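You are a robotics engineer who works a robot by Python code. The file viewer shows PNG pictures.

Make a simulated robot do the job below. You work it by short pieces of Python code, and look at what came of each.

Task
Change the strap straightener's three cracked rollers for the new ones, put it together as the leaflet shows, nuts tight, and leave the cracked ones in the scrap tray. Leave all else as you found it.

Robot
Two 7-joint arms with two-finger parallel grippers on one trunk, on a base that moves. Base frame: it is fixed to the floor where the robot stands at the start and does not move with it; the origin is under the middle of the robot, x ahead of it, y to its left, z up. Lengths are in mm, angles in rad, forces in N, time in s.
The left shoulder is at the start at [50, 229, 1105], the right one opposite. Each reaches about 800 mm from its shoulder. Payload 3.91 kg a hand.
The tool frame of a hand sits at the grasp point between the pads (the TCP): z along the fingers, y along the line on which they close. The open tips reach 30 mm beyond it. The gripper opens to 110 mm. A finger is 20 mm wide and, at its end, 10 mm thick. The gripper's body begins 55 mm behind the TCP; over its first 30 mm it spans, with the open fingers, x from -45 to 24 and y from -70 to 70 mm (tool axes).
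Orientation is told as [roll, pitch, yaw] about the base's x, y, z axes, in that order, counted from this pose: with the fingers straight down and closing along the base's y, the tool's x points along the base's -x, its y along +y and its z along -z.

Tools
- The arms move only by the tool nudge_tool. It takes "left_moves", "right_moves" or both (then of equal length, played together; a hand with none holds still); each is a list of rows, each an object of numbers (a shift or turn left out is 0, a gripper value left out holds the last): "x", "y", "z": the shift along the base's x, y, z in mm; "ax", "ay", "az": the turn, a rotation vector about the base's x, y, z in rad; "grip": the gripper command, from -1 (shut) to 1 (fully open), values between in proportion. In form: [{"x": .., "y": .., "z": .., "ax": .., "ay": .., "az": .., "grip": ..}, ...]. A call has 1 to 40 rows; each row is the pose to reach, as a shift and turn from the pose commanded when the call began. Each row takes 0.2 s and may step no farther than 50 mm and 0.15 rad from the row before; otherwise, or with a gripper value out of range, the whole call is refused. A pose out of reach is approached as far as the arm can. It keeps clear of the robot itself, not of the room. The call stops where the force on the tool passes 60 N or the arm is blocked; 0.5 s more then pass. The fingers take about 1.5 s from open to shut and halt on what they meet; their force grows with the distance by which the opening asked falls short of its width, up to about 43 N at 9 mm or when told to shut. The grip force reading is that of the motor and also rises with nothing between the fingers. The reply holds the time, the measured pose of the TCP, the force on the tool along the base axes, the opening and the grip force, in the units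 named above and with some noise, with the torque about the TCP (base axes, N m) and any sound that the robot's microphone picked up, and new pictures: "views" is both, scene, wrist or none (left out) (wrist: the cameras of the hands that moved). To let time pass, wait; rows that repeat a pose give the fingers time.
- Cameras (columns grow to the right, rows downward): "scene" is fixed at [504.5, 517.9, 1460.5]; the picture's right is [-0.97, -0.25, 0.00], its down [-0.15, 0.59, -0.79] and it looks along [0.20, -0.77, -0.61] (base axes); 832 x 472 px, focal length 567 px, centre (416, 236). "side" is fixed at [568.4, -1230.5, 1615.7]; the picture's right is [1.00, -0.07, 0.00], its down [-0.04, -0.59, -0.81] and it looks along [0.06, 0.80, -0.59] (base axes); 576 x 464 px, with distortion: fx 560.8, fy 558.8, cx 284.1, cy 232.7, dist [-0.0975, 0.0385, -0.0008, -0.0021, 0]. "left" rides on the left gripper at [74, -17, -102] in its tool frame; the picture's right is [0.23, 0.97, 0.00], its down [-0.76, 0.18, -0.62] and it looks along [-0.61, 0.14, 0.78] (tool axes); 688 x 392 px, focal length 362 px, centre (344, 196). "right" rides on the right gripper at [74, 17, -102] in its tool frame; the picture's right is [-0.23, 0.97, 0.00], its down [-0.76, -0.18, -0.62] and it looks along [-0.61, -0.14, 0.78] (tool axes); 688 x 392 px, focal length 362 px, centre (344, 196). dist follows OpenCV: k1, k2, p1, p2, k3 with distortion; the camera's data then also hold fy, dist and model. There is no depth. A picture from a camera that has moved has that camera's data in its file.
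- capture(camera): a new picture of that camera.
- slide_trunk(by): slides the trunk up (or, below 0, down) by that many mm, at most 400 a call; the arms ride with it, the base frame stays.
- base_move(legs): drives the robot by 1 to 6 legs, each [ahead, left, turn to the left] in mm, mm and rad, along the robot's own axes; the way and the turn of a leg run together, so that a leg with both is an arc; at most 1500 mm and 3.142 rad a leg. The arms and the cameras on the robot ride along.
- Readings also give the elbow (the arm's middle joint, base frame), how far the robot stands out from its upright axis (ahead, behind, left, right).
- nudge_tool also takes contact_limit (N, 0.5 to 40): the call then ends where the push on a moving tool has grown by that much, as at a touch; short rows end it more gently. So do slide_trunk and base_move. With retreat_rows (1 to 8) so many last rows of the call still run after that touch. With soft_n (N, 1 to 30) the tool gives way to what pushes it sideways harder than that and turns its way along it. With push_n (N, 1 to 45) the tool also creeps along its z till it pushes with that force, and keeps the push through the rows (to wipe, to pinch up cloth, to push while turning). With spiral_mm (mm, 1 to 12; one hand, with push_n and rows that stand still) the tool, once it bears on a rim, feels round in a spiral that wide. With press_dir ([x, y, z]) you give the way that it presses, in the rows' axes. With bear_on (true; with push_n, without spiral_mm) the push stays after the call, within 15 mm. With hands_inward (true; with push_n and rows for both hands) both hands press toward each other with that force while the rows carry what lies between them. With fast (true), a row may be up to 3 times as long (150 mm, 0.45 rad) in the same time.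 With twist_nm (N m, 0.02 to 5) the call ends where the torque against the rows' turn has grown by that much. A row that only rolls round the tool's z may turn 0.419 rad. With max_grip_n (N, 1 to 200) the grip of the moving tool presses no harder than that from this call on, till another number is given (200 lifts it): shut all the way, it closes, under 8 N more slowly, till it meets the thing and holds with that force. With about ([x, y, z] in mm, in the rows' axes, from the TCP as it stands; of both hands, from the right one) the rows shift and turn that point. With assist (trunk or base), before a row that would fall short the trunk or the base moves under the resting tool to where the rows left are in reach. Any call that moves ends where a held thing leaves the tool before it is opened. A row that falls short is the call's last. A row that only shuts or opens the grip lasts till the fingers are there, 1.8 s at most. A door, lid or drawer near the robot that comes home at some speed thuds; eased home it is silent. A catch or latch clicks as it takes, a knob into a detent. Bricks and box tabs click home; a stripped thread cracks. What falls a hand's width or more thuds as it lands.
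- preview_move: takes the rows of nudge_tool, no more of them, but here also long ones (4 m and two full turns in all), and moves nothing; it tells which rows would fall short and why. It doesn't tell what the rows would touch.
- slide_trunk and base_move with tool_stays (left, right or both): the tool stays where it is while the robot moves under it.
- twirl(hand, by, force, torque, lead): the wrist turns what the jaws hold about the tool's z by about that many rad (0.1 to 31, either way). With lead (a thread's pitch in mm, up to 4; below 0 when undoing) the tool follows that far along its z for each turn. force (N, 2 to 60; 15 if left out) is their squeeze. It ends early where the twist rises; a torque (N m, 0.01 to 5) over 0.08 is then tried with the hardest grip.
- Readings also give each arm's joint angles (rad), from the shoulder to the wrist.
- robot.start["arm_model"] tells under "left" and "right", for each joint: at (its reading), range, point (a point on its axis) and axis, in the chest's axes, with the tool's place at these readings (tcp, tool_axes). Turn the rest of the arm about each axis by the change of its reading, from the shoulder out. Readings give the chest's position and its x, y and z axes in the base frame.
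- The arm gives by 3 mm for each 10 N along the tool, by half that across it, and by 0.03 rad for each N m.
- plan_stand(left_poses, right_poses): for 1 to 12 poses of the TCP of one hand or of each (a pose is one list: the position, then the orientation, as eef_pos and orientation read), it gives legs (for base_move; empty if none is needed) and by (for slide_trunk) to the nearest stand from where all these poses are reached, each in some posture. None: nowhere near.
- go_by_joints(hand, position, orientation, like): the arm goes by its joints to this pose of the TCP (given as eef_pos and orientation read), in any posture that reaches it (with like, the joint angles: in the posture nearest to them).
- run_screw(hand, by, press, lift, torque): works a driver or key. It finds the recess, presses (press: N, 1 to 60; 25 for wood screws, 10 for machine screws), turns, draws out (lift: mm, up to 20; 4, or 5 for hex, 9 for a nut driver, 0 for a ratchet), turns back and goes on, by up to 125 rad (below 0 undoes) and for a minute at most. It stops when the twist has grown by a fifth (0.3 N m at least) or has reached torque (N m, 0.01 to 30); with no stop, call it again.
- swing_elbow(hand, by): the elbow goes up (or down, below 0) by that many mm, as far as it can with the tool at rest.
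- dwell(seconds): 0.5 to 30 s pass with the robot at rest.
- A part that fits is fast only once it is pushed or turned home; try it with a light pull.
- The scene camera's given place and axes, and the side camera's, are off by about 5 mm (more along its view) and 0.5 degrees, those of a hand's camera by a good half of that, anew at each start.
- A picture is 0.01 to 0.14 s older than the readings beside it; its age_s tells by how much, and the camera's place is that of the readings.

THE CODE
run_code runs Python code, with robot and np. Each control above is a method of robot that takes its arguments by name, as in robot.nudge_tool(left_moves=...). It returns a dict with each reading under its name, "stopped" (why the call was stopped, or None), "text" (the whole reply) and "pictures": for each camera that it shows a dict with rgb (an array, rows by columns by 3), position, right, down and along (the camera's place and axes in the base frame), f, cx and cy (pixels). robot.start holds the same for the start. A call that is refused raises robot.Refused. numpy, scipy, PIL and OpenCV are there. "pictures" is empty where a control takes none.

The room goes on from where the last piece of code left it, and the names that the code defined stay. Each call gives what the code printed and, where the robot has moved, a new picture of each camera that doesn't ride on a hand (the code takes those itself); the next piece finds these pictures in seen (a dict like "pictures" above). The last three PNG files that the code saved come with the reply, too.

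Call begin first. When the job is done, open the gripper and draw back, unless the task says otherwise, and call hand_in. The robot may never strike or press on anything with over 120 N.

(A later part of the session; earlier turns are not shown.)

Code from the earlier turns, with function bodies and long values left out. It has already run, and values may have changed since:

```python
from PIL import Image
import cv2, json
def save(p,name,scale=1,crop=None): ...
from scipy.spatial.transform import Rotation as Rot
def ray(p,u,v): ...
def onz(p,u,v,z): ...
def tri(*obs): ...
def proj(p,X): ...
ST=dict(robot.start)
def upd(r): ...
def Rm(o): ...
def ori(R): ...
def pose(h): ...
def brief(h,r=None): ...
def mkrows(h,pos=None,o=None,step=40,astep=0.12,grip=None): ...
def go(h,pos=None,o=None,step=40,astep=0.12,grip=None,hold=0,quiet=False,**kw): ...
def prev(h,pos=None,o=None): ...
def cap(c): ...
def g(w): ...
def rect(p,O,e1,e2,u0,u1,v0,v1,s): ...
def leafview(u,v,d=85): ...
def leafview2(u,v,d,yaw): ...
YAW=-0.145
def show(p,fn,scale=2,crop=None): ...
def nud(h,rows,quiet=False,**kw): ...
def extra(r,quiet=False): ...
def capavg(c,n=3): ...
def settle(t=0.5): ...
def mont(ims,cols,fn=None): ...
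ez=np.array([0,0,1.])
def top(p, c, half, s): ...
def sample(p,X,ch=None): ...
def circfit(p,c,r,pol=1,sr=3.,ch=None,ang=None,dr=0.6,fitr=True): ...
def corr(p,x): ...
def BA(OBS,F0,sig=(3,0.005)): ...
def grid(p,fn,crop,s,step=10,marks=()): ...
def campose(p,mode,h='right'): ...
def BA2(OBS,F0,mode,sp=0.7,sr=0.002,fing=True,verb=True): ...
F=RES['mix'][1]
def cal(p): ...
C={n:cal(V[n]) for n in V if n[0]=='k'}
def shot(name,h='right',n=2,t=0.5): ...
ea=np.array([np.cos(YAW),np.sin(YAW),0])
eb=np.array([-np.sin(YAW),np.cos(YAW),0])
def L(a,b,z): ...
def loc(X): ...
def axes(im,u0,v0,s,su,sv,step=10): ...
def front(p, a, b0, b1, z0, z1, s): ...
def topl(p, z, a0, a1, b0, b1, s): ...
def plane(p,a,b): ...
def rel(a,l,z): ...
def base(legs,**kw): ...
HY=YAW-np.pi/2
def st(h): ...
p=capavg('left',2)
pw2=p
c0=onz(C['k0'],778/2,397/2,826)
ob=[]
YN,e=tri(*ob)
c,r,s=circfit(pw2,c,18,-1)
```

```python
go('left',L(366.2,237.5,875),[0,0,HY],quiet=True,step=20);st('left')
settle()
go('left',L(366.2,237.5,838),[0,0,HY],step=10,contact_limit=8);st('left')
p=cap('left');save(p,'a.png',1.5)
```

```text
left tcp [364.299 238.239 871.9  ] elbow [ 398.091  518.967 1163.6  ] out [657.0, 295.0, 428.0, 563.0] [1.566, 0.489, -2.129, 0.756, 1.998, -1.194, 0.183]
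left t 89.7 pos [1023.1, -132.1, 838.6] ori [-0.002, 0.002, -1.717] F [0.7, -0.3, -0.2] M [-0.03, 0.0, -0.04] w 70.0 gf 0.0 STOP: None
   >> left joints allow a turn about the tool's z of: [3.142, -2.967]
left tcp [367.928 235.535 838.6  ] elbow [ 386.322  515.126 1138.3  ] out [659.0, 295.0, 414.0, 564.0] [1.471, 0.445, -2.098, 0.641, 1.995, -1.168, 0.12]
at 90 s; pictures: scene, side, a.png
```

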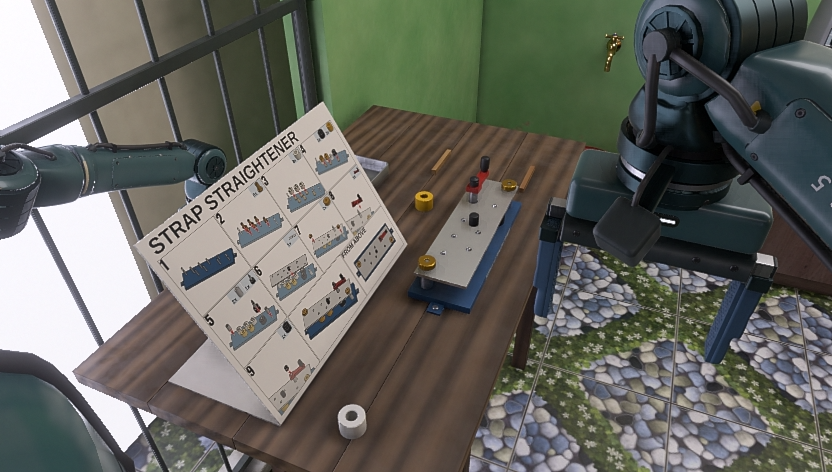

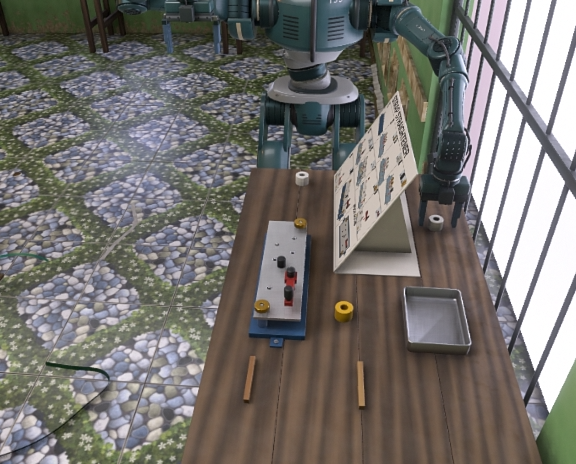

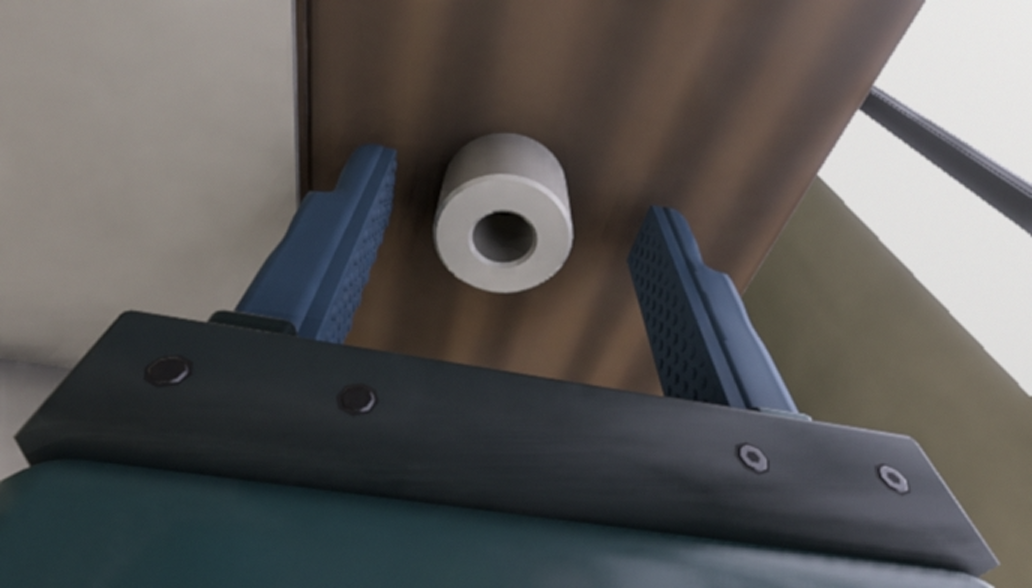

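```python
def grip(h,w=None,n=None,quiet=False):
    kw={} if n is None else dict(max_grip_n=n)
    return nud(h,[{'grip':-1. if w is None else float(g(w))}],quiet,**kw)
settle();go('left',L(366,237.5,838),[0,0,HY],quiet=True)
grip('left',None,20)
if ST['left_gripper_width']>30:
    go('left',L(370,240,930),[0,0,HY],step=20);st('left')
    go('left',L(374,260,1160),[0,0,HY],step=30);st('left')
p=cap('left');save(p,'a.png',1.5)
```

```text
left t 93.2 pos [1022.0, -128.8, 839.2] ori [0.0, 0.0, -1.717] F [-0.8, 0.1, 0.5] M [-0.05, 0.01, -0.01] w 34.0 gf 21.1 STOP: None
   >> left joints allow a turn about the tool's z of: [3.142, -2.967]
left t 94.7 pos [1026.2, -128.2, 929.4] ori [0.0, 0.0, -1.717] F [-1.4, 0.1, -1.1] M [-0.01, 0.02, -0.01] w 34.2 gf 21.3 STOP: None
   >> left joints allow a turn about the tool's z of: [3.142, -2.793]
left tcp [370.432 239.842 929.4  ] elbow [ 413.153  527.938 1197.1  ] out [656.0, 295.0, 444.0, 564.0] [1.679, 0.545, -2.115, 0.845, 1.979, -1.279, 0.204]
left t 96.8 pos [1030.6, -109.0, 1159.4] ori [0.0, 0.0, -1.717] F [0.3, 0.3, -1.1] M [0.04, 0.01, 0.0] w 34.2 gf 20.6 STOP: None
   >> left joints allow a turn about the tool's z of: [3.142, -2.793]
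left tcp [ 372.012  259.476 1159.4  ] elbow [ 409.625  552.789 1299.9  ] out [636.0, 295.0, 442.0, 564.0] [2.058, 0.543, -2.047, 0.813, 2.011, -1.709, 0.19]
at 97 s; pictures: scene, side, a.png
```

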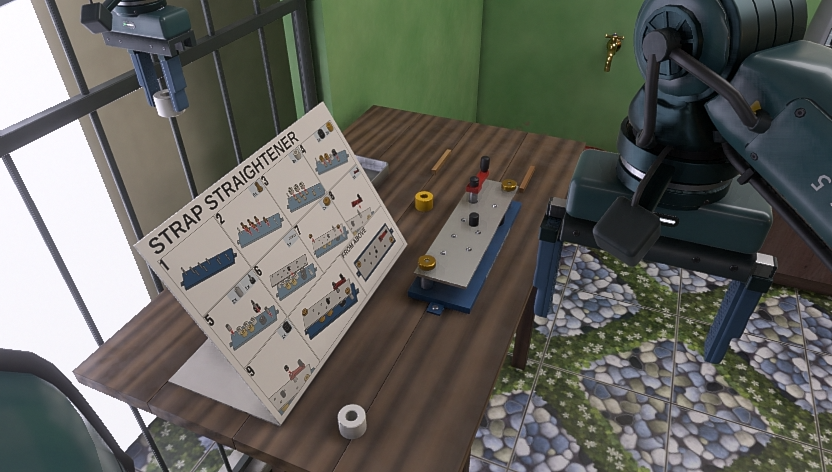

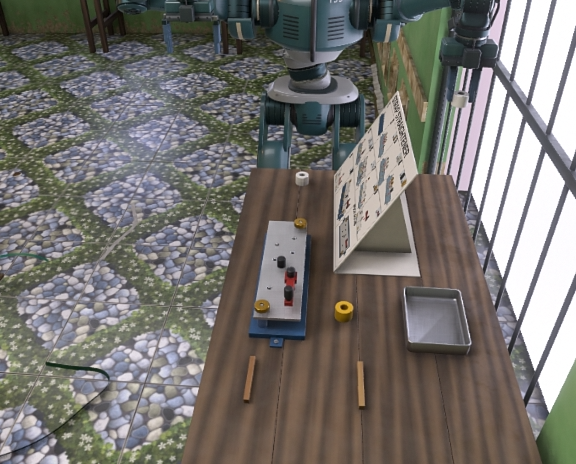

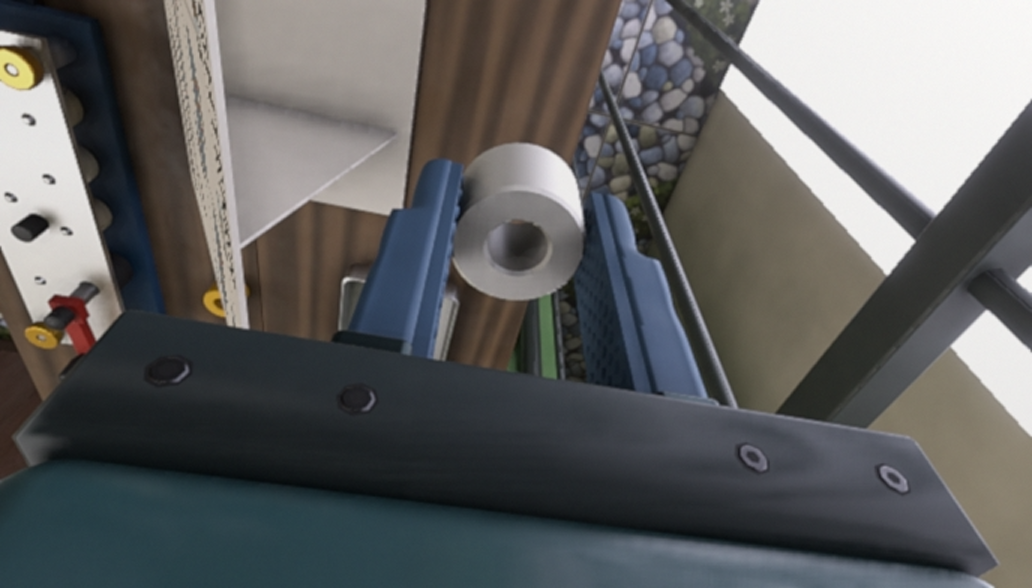

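```python
go('left',L(290,290,1165),[0,0,HY],quiet=True)
go('right',L(-60,430,1060),[0,0,HY],quiet=True,grip=g(70));st('right')
go('right',L(18,430,930),[0,0,HY],quiet=True);st('right')
p=shot('w1');c,r,s=circfit(p,L(18,428,825),18,-1,sr=6);print(loc(c),r,s);cw1=c
grid(p,'a.png',(172,0,516,200),4,20,marks=[proj(p,c)]);
```

```text
right tcp [ -62.734  428.229 1058.7  ] elbow [-346.032  528.75  1233.5  ] out [603.0, 295.0, 445.0, 439.0] [1.775, 0.581, -1.585, 1.864, -1.377, 1.614, -1.85]
right tcp [ 20.807 427.088 933.   ] elbow [-267.868  492.463 1173.2  ] out [603.0, 295.0, 446.0, 361.0] [1.564, 0.307, -1.737, 1.705, -1.599, 1.408, -1.726]
[ 21.144 425.339 825.   ] 18.051018849984878 10.931976078999561
at 102 s; pictures: scene, side, a.png
```

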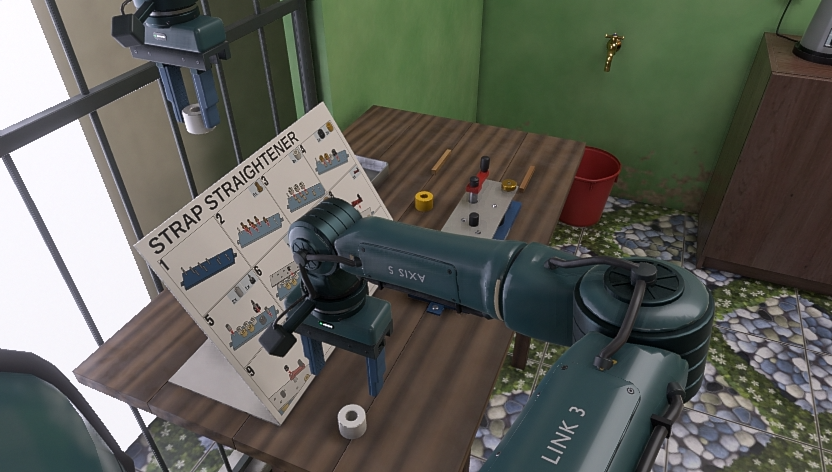

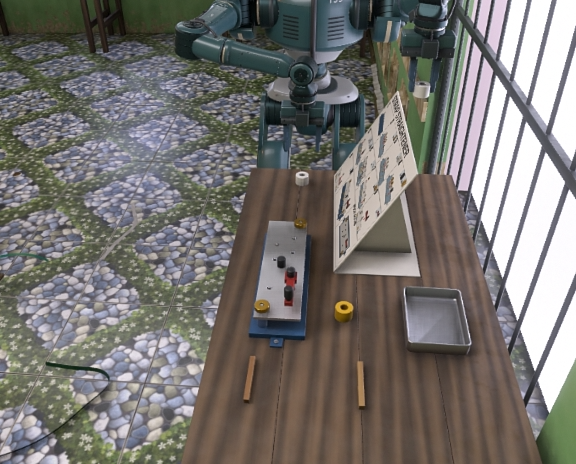

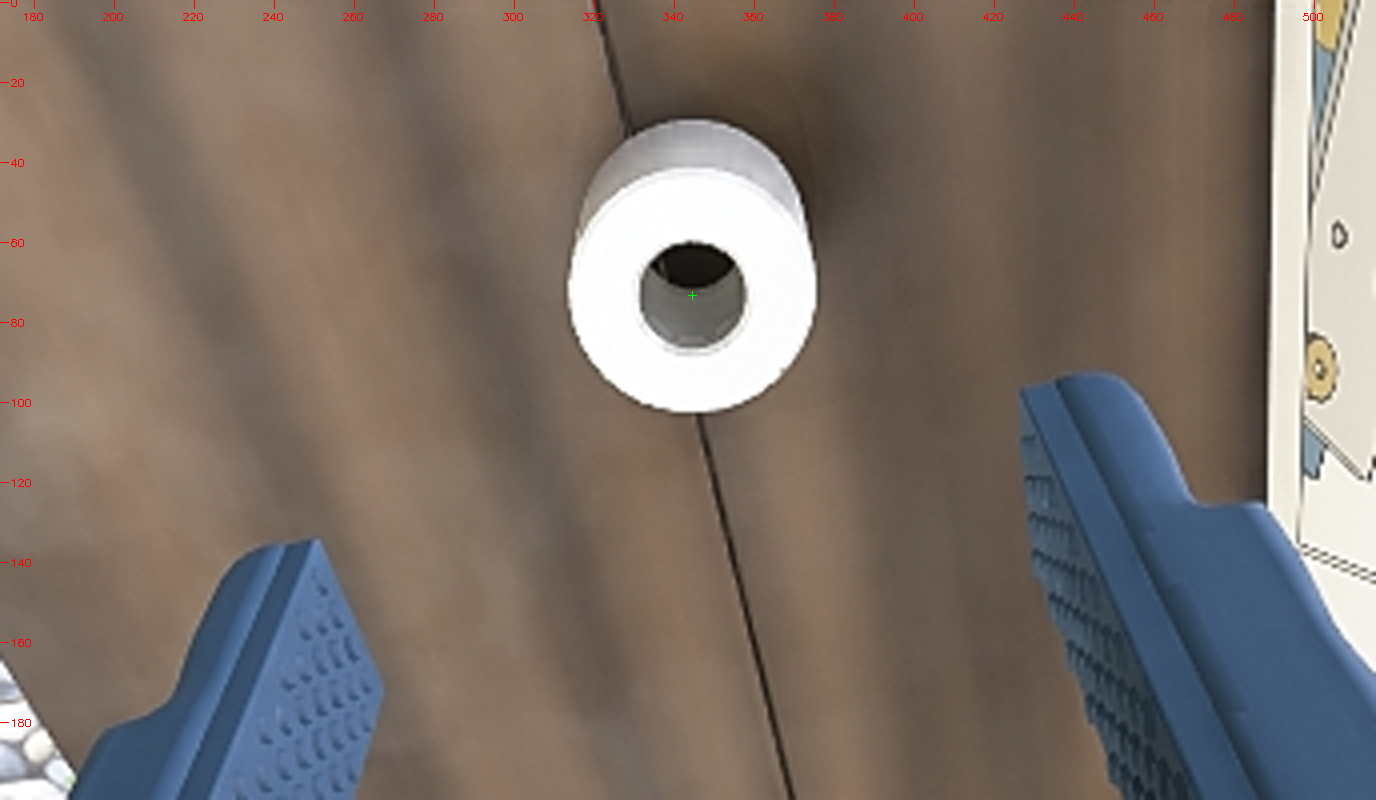

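```python
go('right',[cw1[0],cw1[1],870],[0,0,HY],quiet=True,step=20);settle()
go('right',[cw1[0],cw1[1],838],[0,0,HY],step=10,contact_limit=8)
p=shot('w2');c,r,s=circfit(p,cw1,18,-1,sr=3);print('before',loc(c),r,s,'tool',p['R'].T@(c-p['tcp']))
grip('right',None,20)
p=shot('w3');c,r,s=circfit(p,cw1,18,-1,sr=3);print('gripped',loc(c),r,s,'tool',p['R'].T@(c-p['tcp']))
c,r,s=circfit(p,cw1,7.8,1,sr=3);print('gripped bore',loc(c),r,s,'tool',p['R'].T@(c-p['tcp']))
grid(p,'a.png',(172,40,516,240),4,20,marks=[proj(p,c)]);
go('right',L(0,430,1000),[0,0,HY],step=25)
go('right',rel(380,-300,1170),[0,0,HY],quiet=True)
go('left',rel(430,60,1170),[0,0,HY],quiet=True);st('left');st('right')
```

```text
right t 105.1 pos [707.1, 108.0, 835.5] ori [0.001, -0.004, -1.721] F [0.7, 0.0, -0.7] M [-0.01, 0.05, 0.01] w 70.2 gf 0.0 STOP: None
   >> right joints allow a turn about the tool's z of: [5.236, -1.222]
before [ 21.921 426.242 825.   ] 17.987514428143122 9.639300901314622 tool [-1.279  1.288 10.805]
right t 108.1 pos [707.0, 108.0, 835.9] ori [0.001, -0.004, -1.721] F [0.5, 1.0, 0.5] M [0.02, 0.0, 0.0] w 34.5 gf 20.8 STOP: None
   >> right joints allow a turn about the tool's z of: [5.236, -1.222]
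gripped [ 20.298 426.148 825.   ] 17.57092533618689 7.742844544293043 tool [-1.251 -0.147 10.905]
gripped bore [ 20.464 426.526 825.   ] 7.941878108812707 8.355186634334258 tool [-0.872  0.017 10.903]
right t 110.5 pos [686.5, 112.9, 1001.1] ori [-0.002, -0.002, -1.712] F [0.2, 0.4, 0.6] M [-0.01, 0.0, 0.03] w 34.5 gf 20.8 STOP: None
   >> right joints allow a turn about the tool's z of: [5.236, -1.222]
left tcp [  91.909  419.785 1174.5  ] elbow [ 351.727  575.562 1373.   ] out [474.0, 295.0, 380.0, 565.0] [2.306, 0.333, -1.937, 1.581, 2.257, -1.51, 1.082]
right tcp [-264.155  467.033 1170.6  ] elbow [-465.562  656.62  1241.3  ] out [474.0, 295.0, 380.0, 565.0] [1.986, 1.126, -1.456, 1.916, -1.21, 1.96, -2.257]
at 115 s; pictures: scene, side, a.png
```

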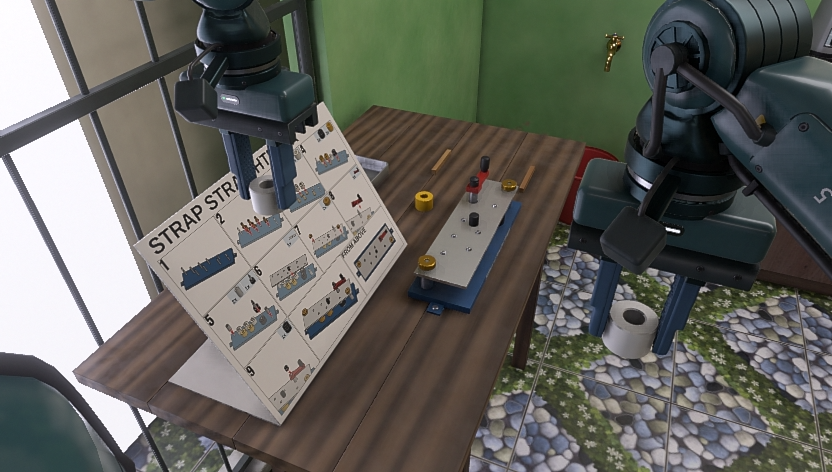

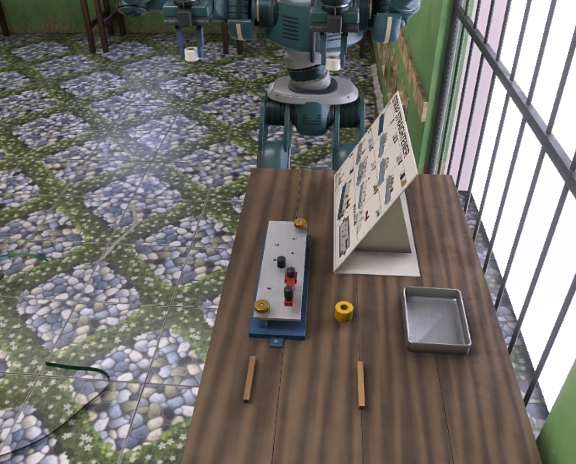

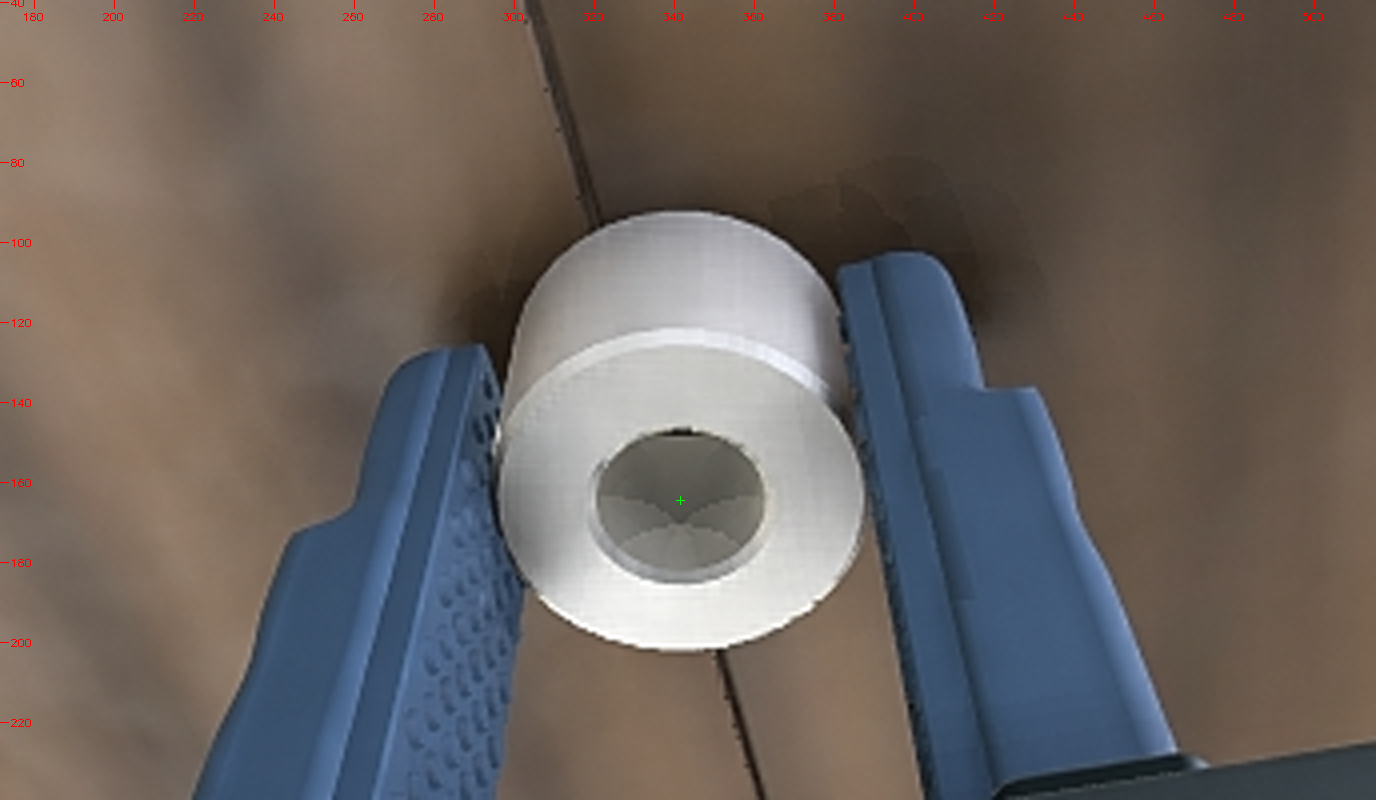

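```python
base([[-90,-215,0],[0,-345,0]])
def drive_to(a,b,hd=0,**kw):
    x,y,h=ST['robot x, y, heading'];d=L(a,b,0)[:2]-[x,y]
    return base([[float(d@[np.cos(h),np.sin(h)]),float(d@[-np.sin(h),np.cos(h)]),0],[0,0,float(YAW+hd-h)]] if abs(YAW+hd-h)>0.01 else [[float(d@[np.cos(h),np.sin(h)]),float(d@[-np.sin(h),np.cos(h)]),0]],**kw)
base([[0,0,float(YAW-ST['robot x, y, heading'][2])]])
drive_to(-530,110)
print(ST['left_gripper_width'],ST['right_gripper_width'])
```

```text
base [232.0, 688.6, -1.702] local [-533.455  933.314] -1.557 out [475.0, 295.0, 380.0, 565.0] STOP None
base [227.4, 690.5, -0.155] local [-538.281  934.529] -0.010000000000000009 out [475.0, 295.0, 381.0, 564.0] STOP None
base [118.0, -140.1, -0.144] local [-526.518   96.838] 0.0010000000000000009 out [475.0, 295.0, 381.0, 565.0] STOP None
34.2 34.3
at 132 s; pictures: scene, side
```

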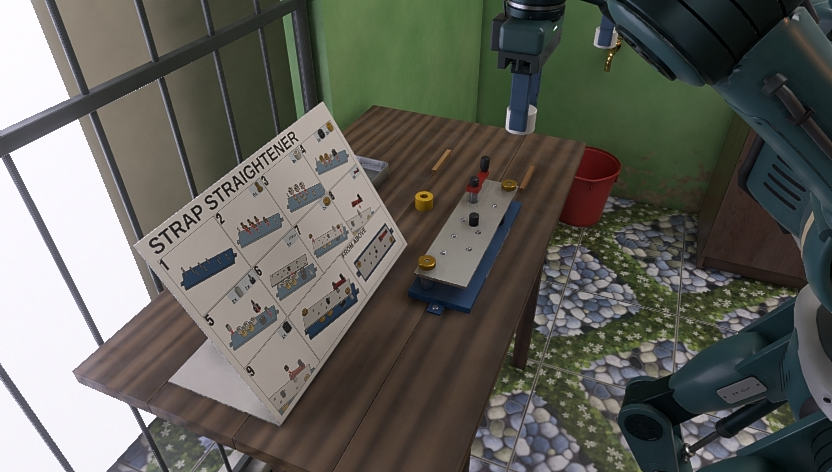

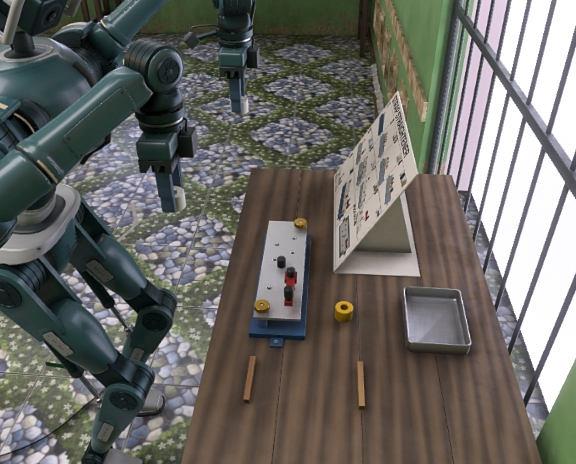

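```python
r=upd(robot.slide_trunk(by=-50));extra(r,True)
drive_to(-410,100)
st('left');st('right');print(ST['chest position'])
prev('right',L(300,-110,850),[0,-0.35,YAW])
prev('right',L(32,143,885),[0,0,YAW])
prev('left',L(-20,240,838),[0,0,YAW])
```

```text
base [234.4, -153.5, -0.145] local [-409.403  100.398] 0.0 out [475.0, 295.0, 381.0, 565.0] STOP None
left tcp [  18.267  156.583 1123.4  ] elbow [-132.64   414.888 1322.9  ] out [475.0, 295.0, 381.0, 565.0] [2.302, 0.337, -1.936, 1.585, 2.253, -1.508, 1.084]
right tcp [ -31.72 -200.79 1120.6 ] elbow [-223.663 -399.914 1192.   ] out [475.0, 295.0, 381.0, 565.0] [1.986, 1.126, -1.457, 1.916, -1.211, 1.958, -2.257]
[233.9, -153.2, 1127.4]
every row is in reach
right hand would fall short: row 10, 11 (row 10: the arm would meet the other arm; short by 29.0 mm and 0.0 rad; the last pose is in reach with the trunk moved by 50.0 mm; with assist the robot looks for a place from which the rows are in reach)
every row is in reach
at 135 s; pictures: scene, side
```

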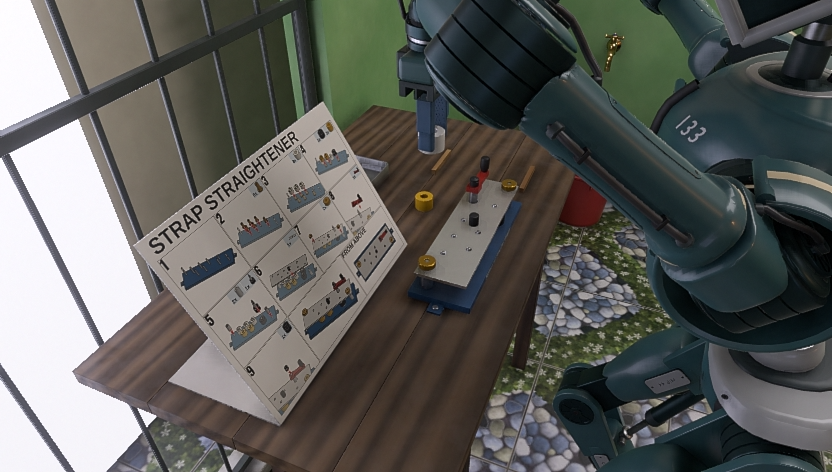

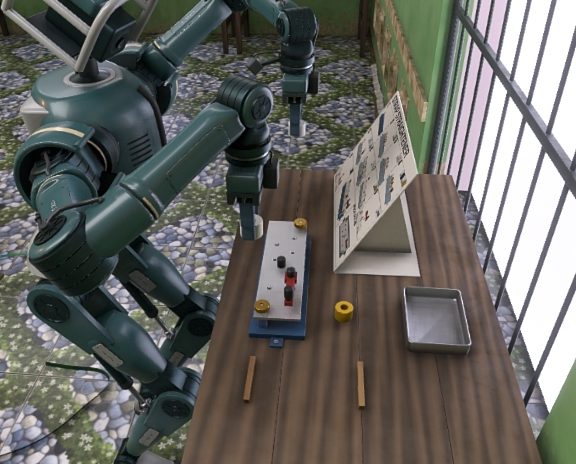

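```python
def fine(h,pos,o=None,tol=0.35,n=3,quiet=True):
    for i in range(n):
        settle();p,R=pose(h);e=np.array(pos,float)-p
        eo=0 if o is None else np.linalg.norm(Rot.from_matrix(Rm(o)@R.T).as_rotvec())
        if np.linalg.norm(e)<tol and eo<0.004: break
        go(h,pos,o,quiet=True,step=3)
    else: settle()
    if not quiet: print('fine err',np.array(pos)-pose(h)[0],ST[h+'_orientation'])
def down(h,dz,step=1.,lim=3,quiet=False,**kw):
    n=int(np.ceil(abs(dz)/step));assert n<=40
    return nud(h,[{'z':-dz*(i+1)/n} for i in range(n)],quiet,contact_limit=lim,**kw)
def up(h,dz,step=15.,quiet=True,**kw):
    n=int(np.ceil(abs(dz)/step))
    return nud(h,[{'z':dz*(i+1)/n} for i in range(n)],quiet,**kw)
go('left',L(-55,255,960),[0,0,YAW],quiet=True)
go('left',L(-55,255,848),[0,0,YAW],quiet=True,step=25);settle()
down('left',14)
grip('left',60);up('left',120,30)
go('left',L(-100,480,1080),[0,0,YAW],quiet=True);st('left')
go('right',L(195,-100,980),[0,0,YAW],quiet=True)
go('right',L(195,-100,846),[0,0,YAW],quiet=True,step=25);settle()
down('right',14)
grip('right',60);up('right',120,30)
```

```text
left t 140.8 pos [607.3, -50.3, 839.5] ori [-0.003, -0.002, -0.148] F [0.4, 1.3, 1.6] M [-0.01, -0.02, 0.01] w 34.2 gf 21.0 STOP: stopped in row 8 (left hand): the force on the tool changed by as much as was asked; the commanded pose now lies on the row's line, as far along as the tool got
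   >> left joints allow a turn about the tool's z of: [4.363, -1.571] | stopped in row 8 (left hand): the force on the tool changed by as much as was asked; the commanded pose now lies on the row's line, as far along as the tool got
left t 141.6 pos [607.3, -49.9, 838.9] ori [-0.003, -0.002, -0.146] F [-0.2, 0.7, -0.6] M [0.02, 0.01, 0.01] w 60.1 gf 0.0 STOP: None
   >> left joints allow a turn about the tool's z of: [4.363, -1.571]
left tcp [ -98.546  479.695 1078.4  ] elbow [-326.142  641.002 1152.5  ] out [427.0, 295.0, 600.0, 565.0] [2.36, 1.51, -1.883, 2.133, 1.878, -1.943, 0.679]
right t 152.7 pos [802.8, -438.7, 836.1] ori [-0.002, -0.002, -0.146] F [-0.5, -0.3, 0.4] M [0.0, 0.02, -0.01] w 34.3 gf 19.1 STOP: stopped in row 14 (right hand): the force on the tool changed by as much as was asked; the commanded pose now lies on the row's line, as far along as the tool got
   >> right joints allow a turn about the tool's z of: [5.585, -0.349] | stopped in row 14 (right hand): the force on the tool changed by as much as was asked; the commanded pose now lies on the row's line, as far along as the tool got
right t 153.4 pos [802.8, -438.6, 836.0] ori [-0.002, -0.002, -0.146] F [0.1, 0.6, -0.1] M [0.0, -0.01, -0.01] w 60.5 gf 0.0 STOP: None
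   >> right joints allow a turn about the tool's z of: [5.585, -0.349]
at 155 s; pictures: scene, side
```

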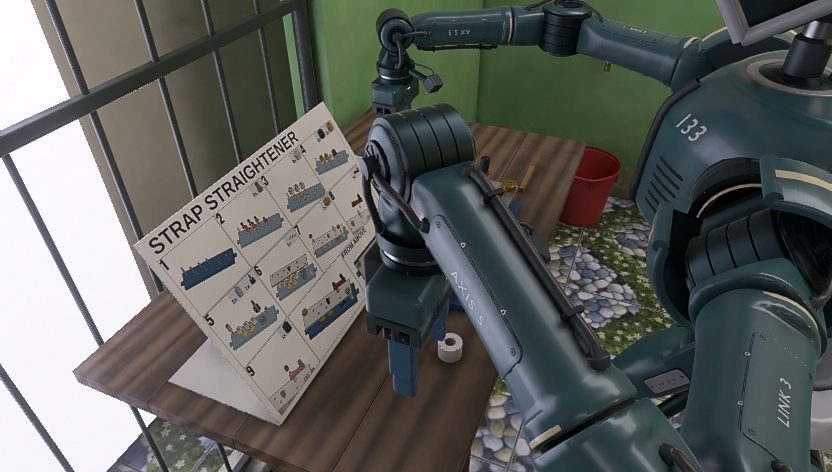

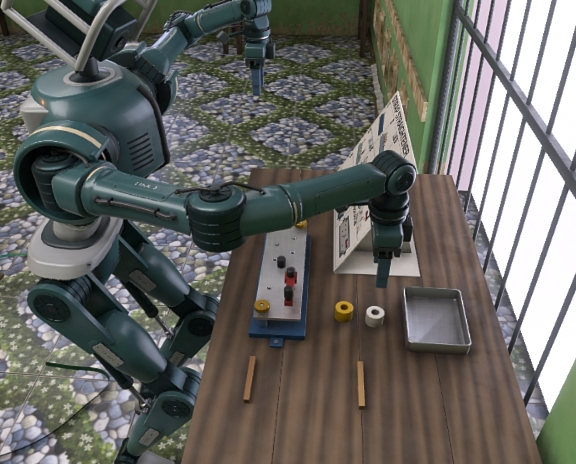

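```python
prev('left',L(-230,600,880),[0,0,YAW+0.6])
go('left',L(-200,600,1020),[0,0,YAW+0.6],quiet=True);go('left',L(-230,600,880),[0,0,YAW+0.6],quiet=True);st('left')
go('right',L(10,-73,1000),[0,0,YAW],quiet=True,grip=g(50))
go('right',L(24,-73,960),[0,0,YAW],quiet=True)
fine('right',L(24,-73,960),[0,0,YAW],quiet=False)
p=shot('c1')
for k in ('K','W3','Y2','W2'):
    c,r,s=circfit(p,F[k],5.05,1);print(k,loc(c)-loc(F[k]),r,s)
Image.fromarray(topl(p,905,50,0,-45,-105,14)).save('a.png');save(p,'b.png',2)
```

```text
every row is in reach
left tcp [-233.508  599.046  879.9  ] elbow [-526.602  588.789 1125.   ] out [651.0, 295.0, 558.0, 405.0] [1.532, 2.204, -1.756, 2.238, 1.452, -1.389, 0.644]
fine err [-0.2    0.898  0.9  ] [0.007, 0.004, -0.146]
K [ 3.682 -1.549  0.   ] 2.149665514375315 8.785516477057042
W3 [ 0.784 -0.548  0.   ] 4.985037940390221 10.950966983571853
Y2 [-2.908 -0.638  0.   ] 5.436452954074633 0.9535374348630755
W2 [ 0.801 -0.41   0.   ] 5.101319984930691 10.794962264060896
at 164 s; pictures: scene, side, a.png, b.png
```

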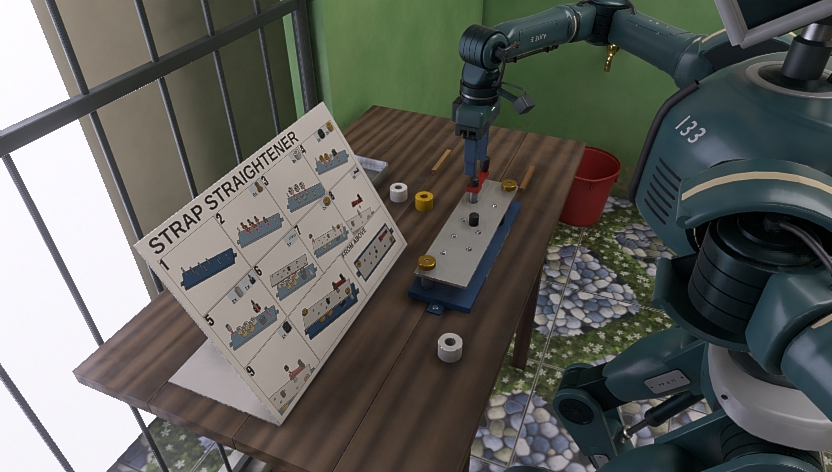

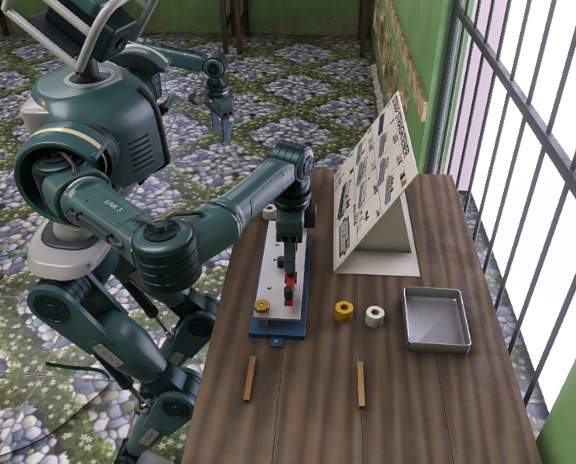

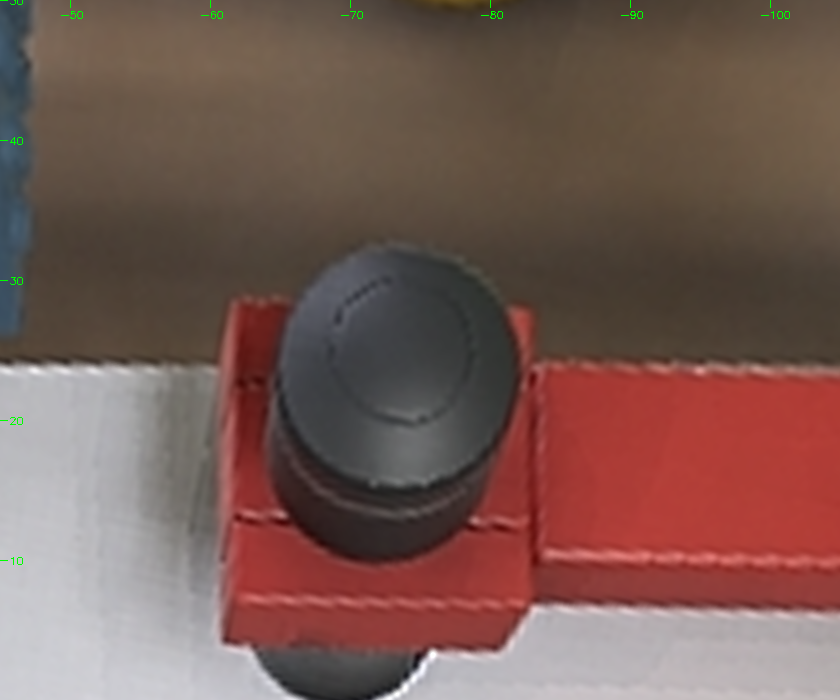

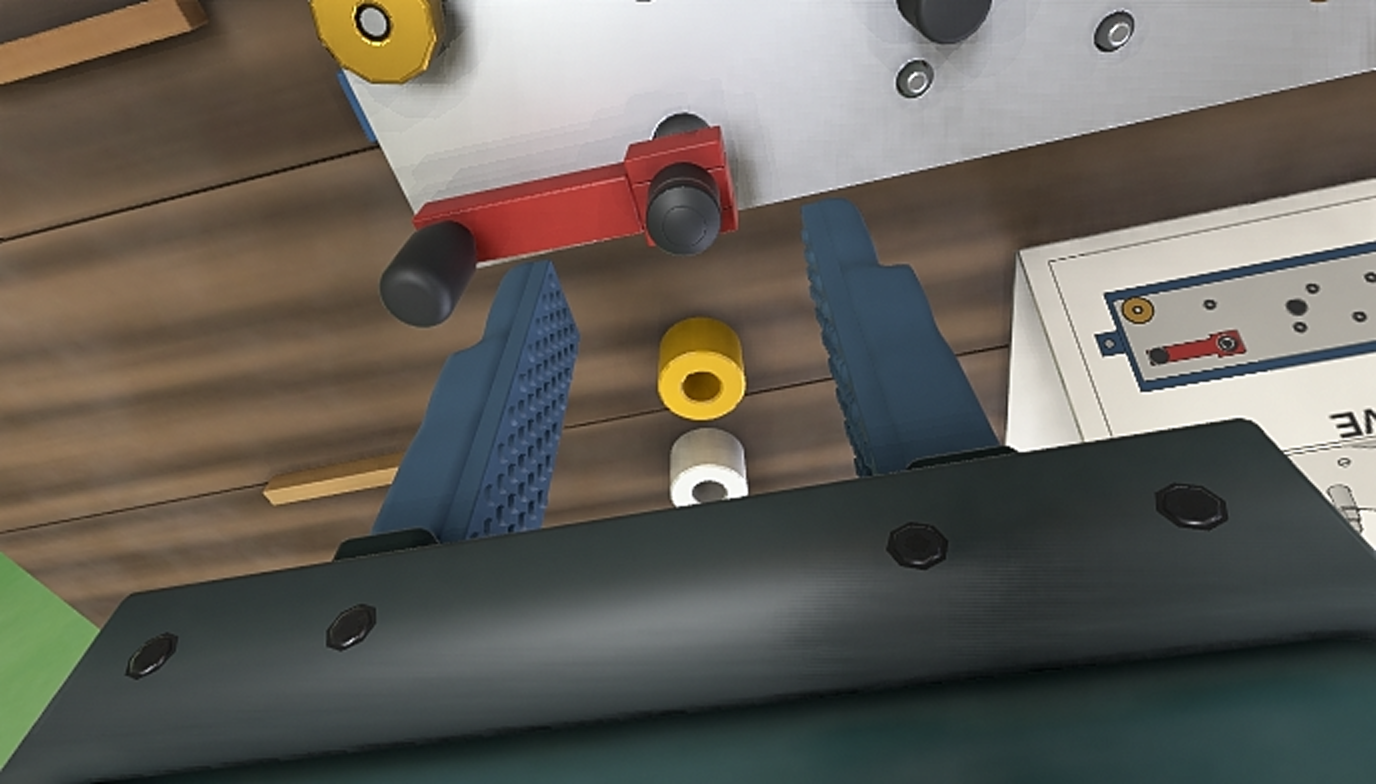

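```python
def tool(p,X): return p['R'].T@(np.array(X)-p['tcp'])
def vis(name='t'):
    p=shot(name,n=1);cs=[circfit(p,F[k]+[.7,-.6,0],5.05,1,sr=2,fitr=False)[0] for k in('W3','W2')]
    print('read',loc(p['tcp']),p['ori'],ori(p['R'])*1000,'W3 world',loc(cs[0])[:2],'W3 in tool',tool(p,cs[0]),'px',proj(p,cs[0]))
vis()
for d in [(0,0,0),(0,0,0),(0.5,0,0),(0.5,0,0),(0.5,0,0),(0.5,0,0),(-0.5,0,0),(-0.5,0,0),(-1,0,0),(0,.5,0),(0,.5,0),(0,-.5,0),(0,-.5,0)]:
    w=ea*d[0]+eb*d[1];nud('right',[dict(x=w[0],y=w[1],z=d[2])],True);print(d,end=' ');vis()
```

```text
read [ 24.426 -73.846 959.2  ] [ 0.007  0.004 -0.146] [   7.677    3.04  -147.642] W3 world [21.567 -7.389] W3 in tool [  2.709  65.624 107.606] px [456.8    39.419]
(0, 0, 0) read [ 24.426 -73.846 959.2  ] [ 0.007  0.004 -0.146] [   7.692    3.072 -147.576] W3 world [21.589 -7.411] W3 in tool [  2.679  65.602 107.606] px [456.759  39.484]
(0, 0, 0) read [ 24.426 -73.846 959.2  ] [ 0.007  0.004 -0.146] [   7.684    3.07  -147.642] W3 world [21.595 -7.423] W3 in tool [  2.678  65.59  107.606] px [456.739  39.492]
(0.5, 0, 0) read [ 24.426 -73.846 959.2  ] [ 0.007  0.004 -0.146] [   7.677    3.04  -147.642] W3 world [21.567 -7.413] W3 in tool [  2.709  65.601 107.605] px [456.757  39.43 ]
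(0.5, 0, 0) read [ 25.488 -74.196 959.7  ] [ 0.007  0.004 -0.146] [   7.432    2.679 -148.065] W3 world [21.492 -7.109] W3 in tool [  3.914  66.273 108.096] px [457.704  36.641]
(0.5, 0, 0) read [ 25.488 -74.196 959.7  ] [ 0.007  0.004 -0.146] [   7.407    2.636 -148.017] W3 world [21.482 -7.116] W3 in tool [  3.925  66.269 108.094] px [457.697  36.623]
(0.5, 0, 0) read [ 25.756 -73.955 958.7  ] [ 0.007  0.004 -0.146] [   6.226    3.048 -147.12 ] W3 world [20.415 -7.696] W3 in tool [  5.157  65.582 107.016] px [456.826  35.152]
(-0.5, 0, 0) read [ 25.756 -73.955 958.7  ] [ 0.007  0.004 -0.146] [   6.237    2.979 -147.17 ] W3 world [20.416 -7.696] W3 in tool [  5.166  65.581 107.017] px [456.824  35.134]
(-0.5, 0, 0) read [ 25.575 -74.789 958.9  ] [ 0.007  0.004 -0.146] [   6.856    4.242 -146.188] W3 world [20.974 -7.975] W3 in tool [  4.227  66.075 107.264] px [457.692  36.563]
(-1, 0, 0) read [ 24.354 -73.351 959.2  ] [ 0.007  0.004 -0.146] [   6.997    3.014 -146.461] W3 world [21.386 -7.023] W3 in tool [  2.743  65.572 107.56 ] px [456.722  39.403]
(0, 0.5, 0) read [ 24.354 -73.351 959.2  ] [ 0.007  0.004 -0.146] [   6.963    2.932 -146.367] W3 world [21.384 -7.031] W3 in tool [  2.747  65.568 107.557] px [456.715  39.399]
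(0, 0.5, 0) read [ 24.253 -72.658 959.6  ] [ 0.007  0.004 -0.146] [   6.398    4.182 -146.196] W3 world [20.251 -6.731] W3 in tool [  3.631  65.233 107.926] px [455.875  37.706]
(0, -0.5, 0) read [ 24.239 -72.559 959.6  ] [ 0.007  0.004 -0.146] [   6.403    4.107 -146.12 ] W3 world [20.224 -6.618] W3 in tool [  3.647  65.247 107.926] px [455.9    37.669]
(0, -0.5, 0) read [ 24.253 -72.658 959.6  ] [ 0.007  0.004 -0.146] [   6.395    4.105 -146.185] W3 world [20.246 -6.727] W3 in tool [  3.644  65.238 107.925] px [455.883  37.68 ]
at 176 s; pictures: scene, side
```

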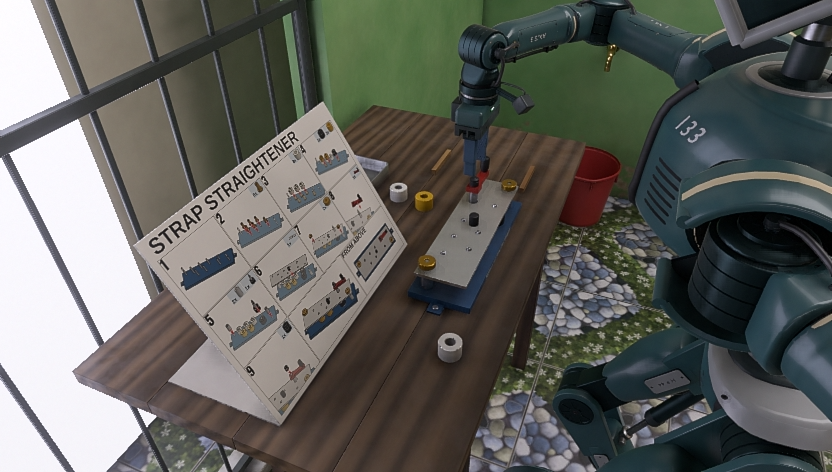

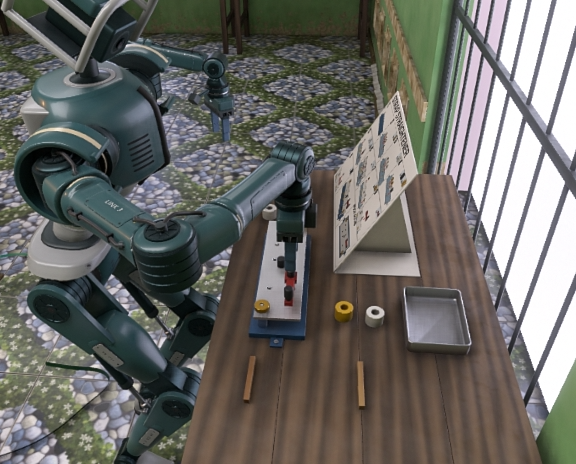

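```python
CMD={h:list(pose(h)) for h in('left','right')}
def mv(h,pos=None,o=None,step=30,astep=0.12,grip=None,quiet=True,hold=0,**kw):
    p,R=CMD[h]
    d=np.zeros(3) if pos is None else np.array(pos,float)-p
    R1=R if o is None else Rm(o)
    rv=Rot.from_matrix(R1@R.T).as_rotvec()
    n=int(max(1,np.ceil(np.linalg.norm(d)/step-1e-6),np.ceil(np.linalg.norm(rv)/astep)))
    rows=[]
    for i in range(1,n+1):
        row=dict(zip(['x','y','z','ax','ay','az'],[float(x)*i/n for x in np.r_[d,rv]]))
        if grip is not None: row['grip']=float(grip)
        rows.append(row)
    rows+=[rows[-1]]*hold
    assert len(rows)<=40,len(rows)
    r=nud(h,rows,quiet,**kw)
    if r['stopped']:
        s=0
        if np.linalg.norm(d)>0.1: s=np.clip((pose(h)[0]-p)@d/(d@d),0,1)
        elif np.linalg.norm(rv)>1e-3: s=np.clip(Rot.from_matrix(pose(h)[1]@R.T).as_rotvec()@rv/(rv@rv),0,1)
        CMD[h]=[p+s*d,Rot.from_rotvec(rv*s).as_matrix()@R]
    else: CMD[h]=[p+d,R1]
    return r
def err(h):
    p,R=pose(h);return np.r_[p-CMD[h][0],Rot.from_matrix(R@CMD[h][1].T).as_rotvec()*1000]
E=[]
for d in [(0,0,20),(0,0,0),(10,0,0),(0,0,0),(-10,0,0),(0,0,0),(0,10,0),(0,0,0),(0,-10,0),(0,0,0),(0,0,3),(0,0,0),(0,0,40),(0,0,0)]:
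    mv('right',L(24+d[0],-73+d[1],960+d[2]),[0,0,YAW])
    p=shot('t',n=1);c=circfit(p,F['W3']+[.7,-.6,0],5.05,1,sr=2,fitr=False)[0]
    E.append(err('right'));print(d,E[-1],(ori(p['R'])-[0,0,YAW])*1000,'W3',loc(c)[:2],'px',proj(p,c))
print(np.mean(E,0),np.std(E,0))
```

```text
(0, 0, 20) [ 0.2   -2.898  1.    -0.844  1.134 -0.999] [-0.458 -0.003 -3.574] W3 [21.846 -7.558] px [452.673  27.627]
(0, 0, 0) [-0.1   -0.998 -1.6   -0.844  1.134 -0.999] [-0.968  1.827 -2.006] W3 [20.101 -6.606] px [460.822  37.12 ]
(10, 0, 0) [ 1.405 -2.053  0.2   -0.844  1.134 -0.999] [-1.255 -0.564 -1.821] W3 [22.621 -6.469] px [461.356  17.692]
(0, 0, 0) [ 0.3   -2.498  0.1   -2.823  1.424 -0.998] [-1.787  0.04  -3.296] W3 [21.244 -6.697] px [462.721  36.135]
(-10, 0, 0) [ 0.695 -1.743  1.2   -0.844  1.134 -0.999] [-1.84   0.469 -3.121] W3 [21.761 -6.616] px [461.462  54.528]
(0, 0, 0) [ 1.    -2.398 -0.5   -2.968  0.436 -2.   ] [-0.791  0.941 -3.074] W3 [22.045 -7.559] px [460.807  37.358]
(0, 10, 0) [ 0.055 -2.693  0.4   -0.989  0.145 -2.   ] [-0.276 -1.491 -0.574] W3 [21.374 -8.038] px [441.835  41.457]
(0, 0, 0) [ 0.3   -0.798  0.8   -0.989  0.145 -2.   ] [-1.117  0.445 -3.404] W3 [21.578 -6.77 ] px [459.03   37.705]
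(0, -10, 0) [ 0.945  0.497  1.8   -2.968  0.436 -2.   ] [-0.229 -0.527 -2.147] W3 [21.608 -6.244] px [475.293  32.394]
(0, 0, 0) [-0.1   -0.398  0.    -0.989  0.145 -2.   ] [-1.13   0.487 -1.807] W3 [20.831 -6.793] px [458.723  37.929]
(0, 0, 3) [-1.1    0.402 -0.5   -0.989  0.145 -2.   ] [-1.625 -1.399 -2.406] W3 [20.026 -6.367] px [457.322  36.848]
(0, 0, 0) [ 0.7   -0.398  0.2   -2.968  0.436 -2.   ] [-1.663 -1.361 -2.684] W3 [21.407 -7.074] px [457.989  37.114]
(0, 0, 40) [-0.     0.702 -0.9   -0.989  0.145 -2.   ] [ 0.162 -1.666 -1.805] W3 [20.439 -6.084] px [442.448  19.669]
(0, 0, 0) [-0.1   -0.898 -0.2   -0.989  0.145 -2.   ] [-0.583 -0.444 -1.858] W3 [21.449 -7.517] px [458.293  38.962]
[ 0.3   -1.155  0.143 -1.503  0.582 -1.643] [0.6   1.191 0.853 0.906 0.473 0.479]
at 191 s; pictures: scene, side
```

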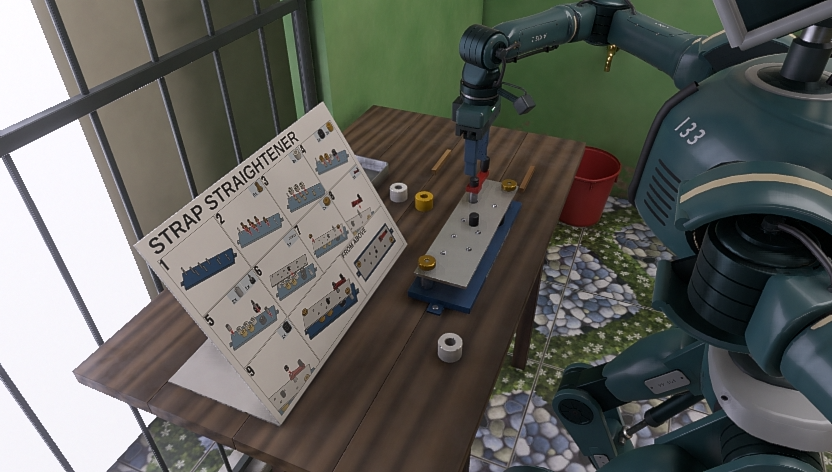

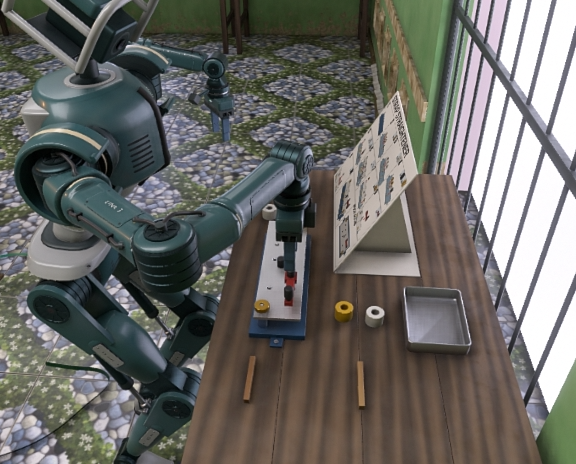

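```python
CMD['right'][0]=CMD['right'][0]+np.mean(E,0)[:3];CMD['right'][1]=Rot.from_rotvec(np.mean(E,0)[3:]/1000).as_matrix()@CMD['right'][1]
SH=L(24.5,-73.2,0)
mv('right',SH+ez*945,[0,0,YAW],grip=g(36))
mv('right',SH+ez*922,[0,0,YAW],step=5,contact_limit=6,quiet=False)
p=shot('c2')
def toolview(p,zt,half=25,s=14,cx=0,cy=0):
    # plane at tool z = zt ; picture up = -x tool (away from camera), left = +y tool
    R=p['R'];Oo=p['tcp']+R@np.array([cx-half,cy+half,zt])
    im=rect(p,Oo,-R[:,1],R[:,0],0,2*half,0,2*half,s);im=axes(im,cy+half,cx-half,s,-1,1,5 if half<=25 else 10)
    cv2.drawMarker(im,(int((cy+half)*s),int((half-cx)*s)),(0,255,0),cv2.MARKER_CROSS,11,1)
    return im
print(loc(p['tcp']));Image.fromarray(toolview(p,p['tcp'][2]-905)).save('a.png');save(p,'b.png',2)
```

```text
right t 193.3 pos [639.4, -387.4, 921.6] ori [-0.002, 0.001, -0.145] F [-0.7, -0.2, 0.2] M [-0.01, -0.02, -0.01] w 35.9 gf 0.0 STOP: None
   >> right joints allow a turn about the tool's z of: [4.887, -0.873]
[ 25.03  -72.444 921.9  ]
at 194 s; pictures: scene, side, a.png, b.png
```

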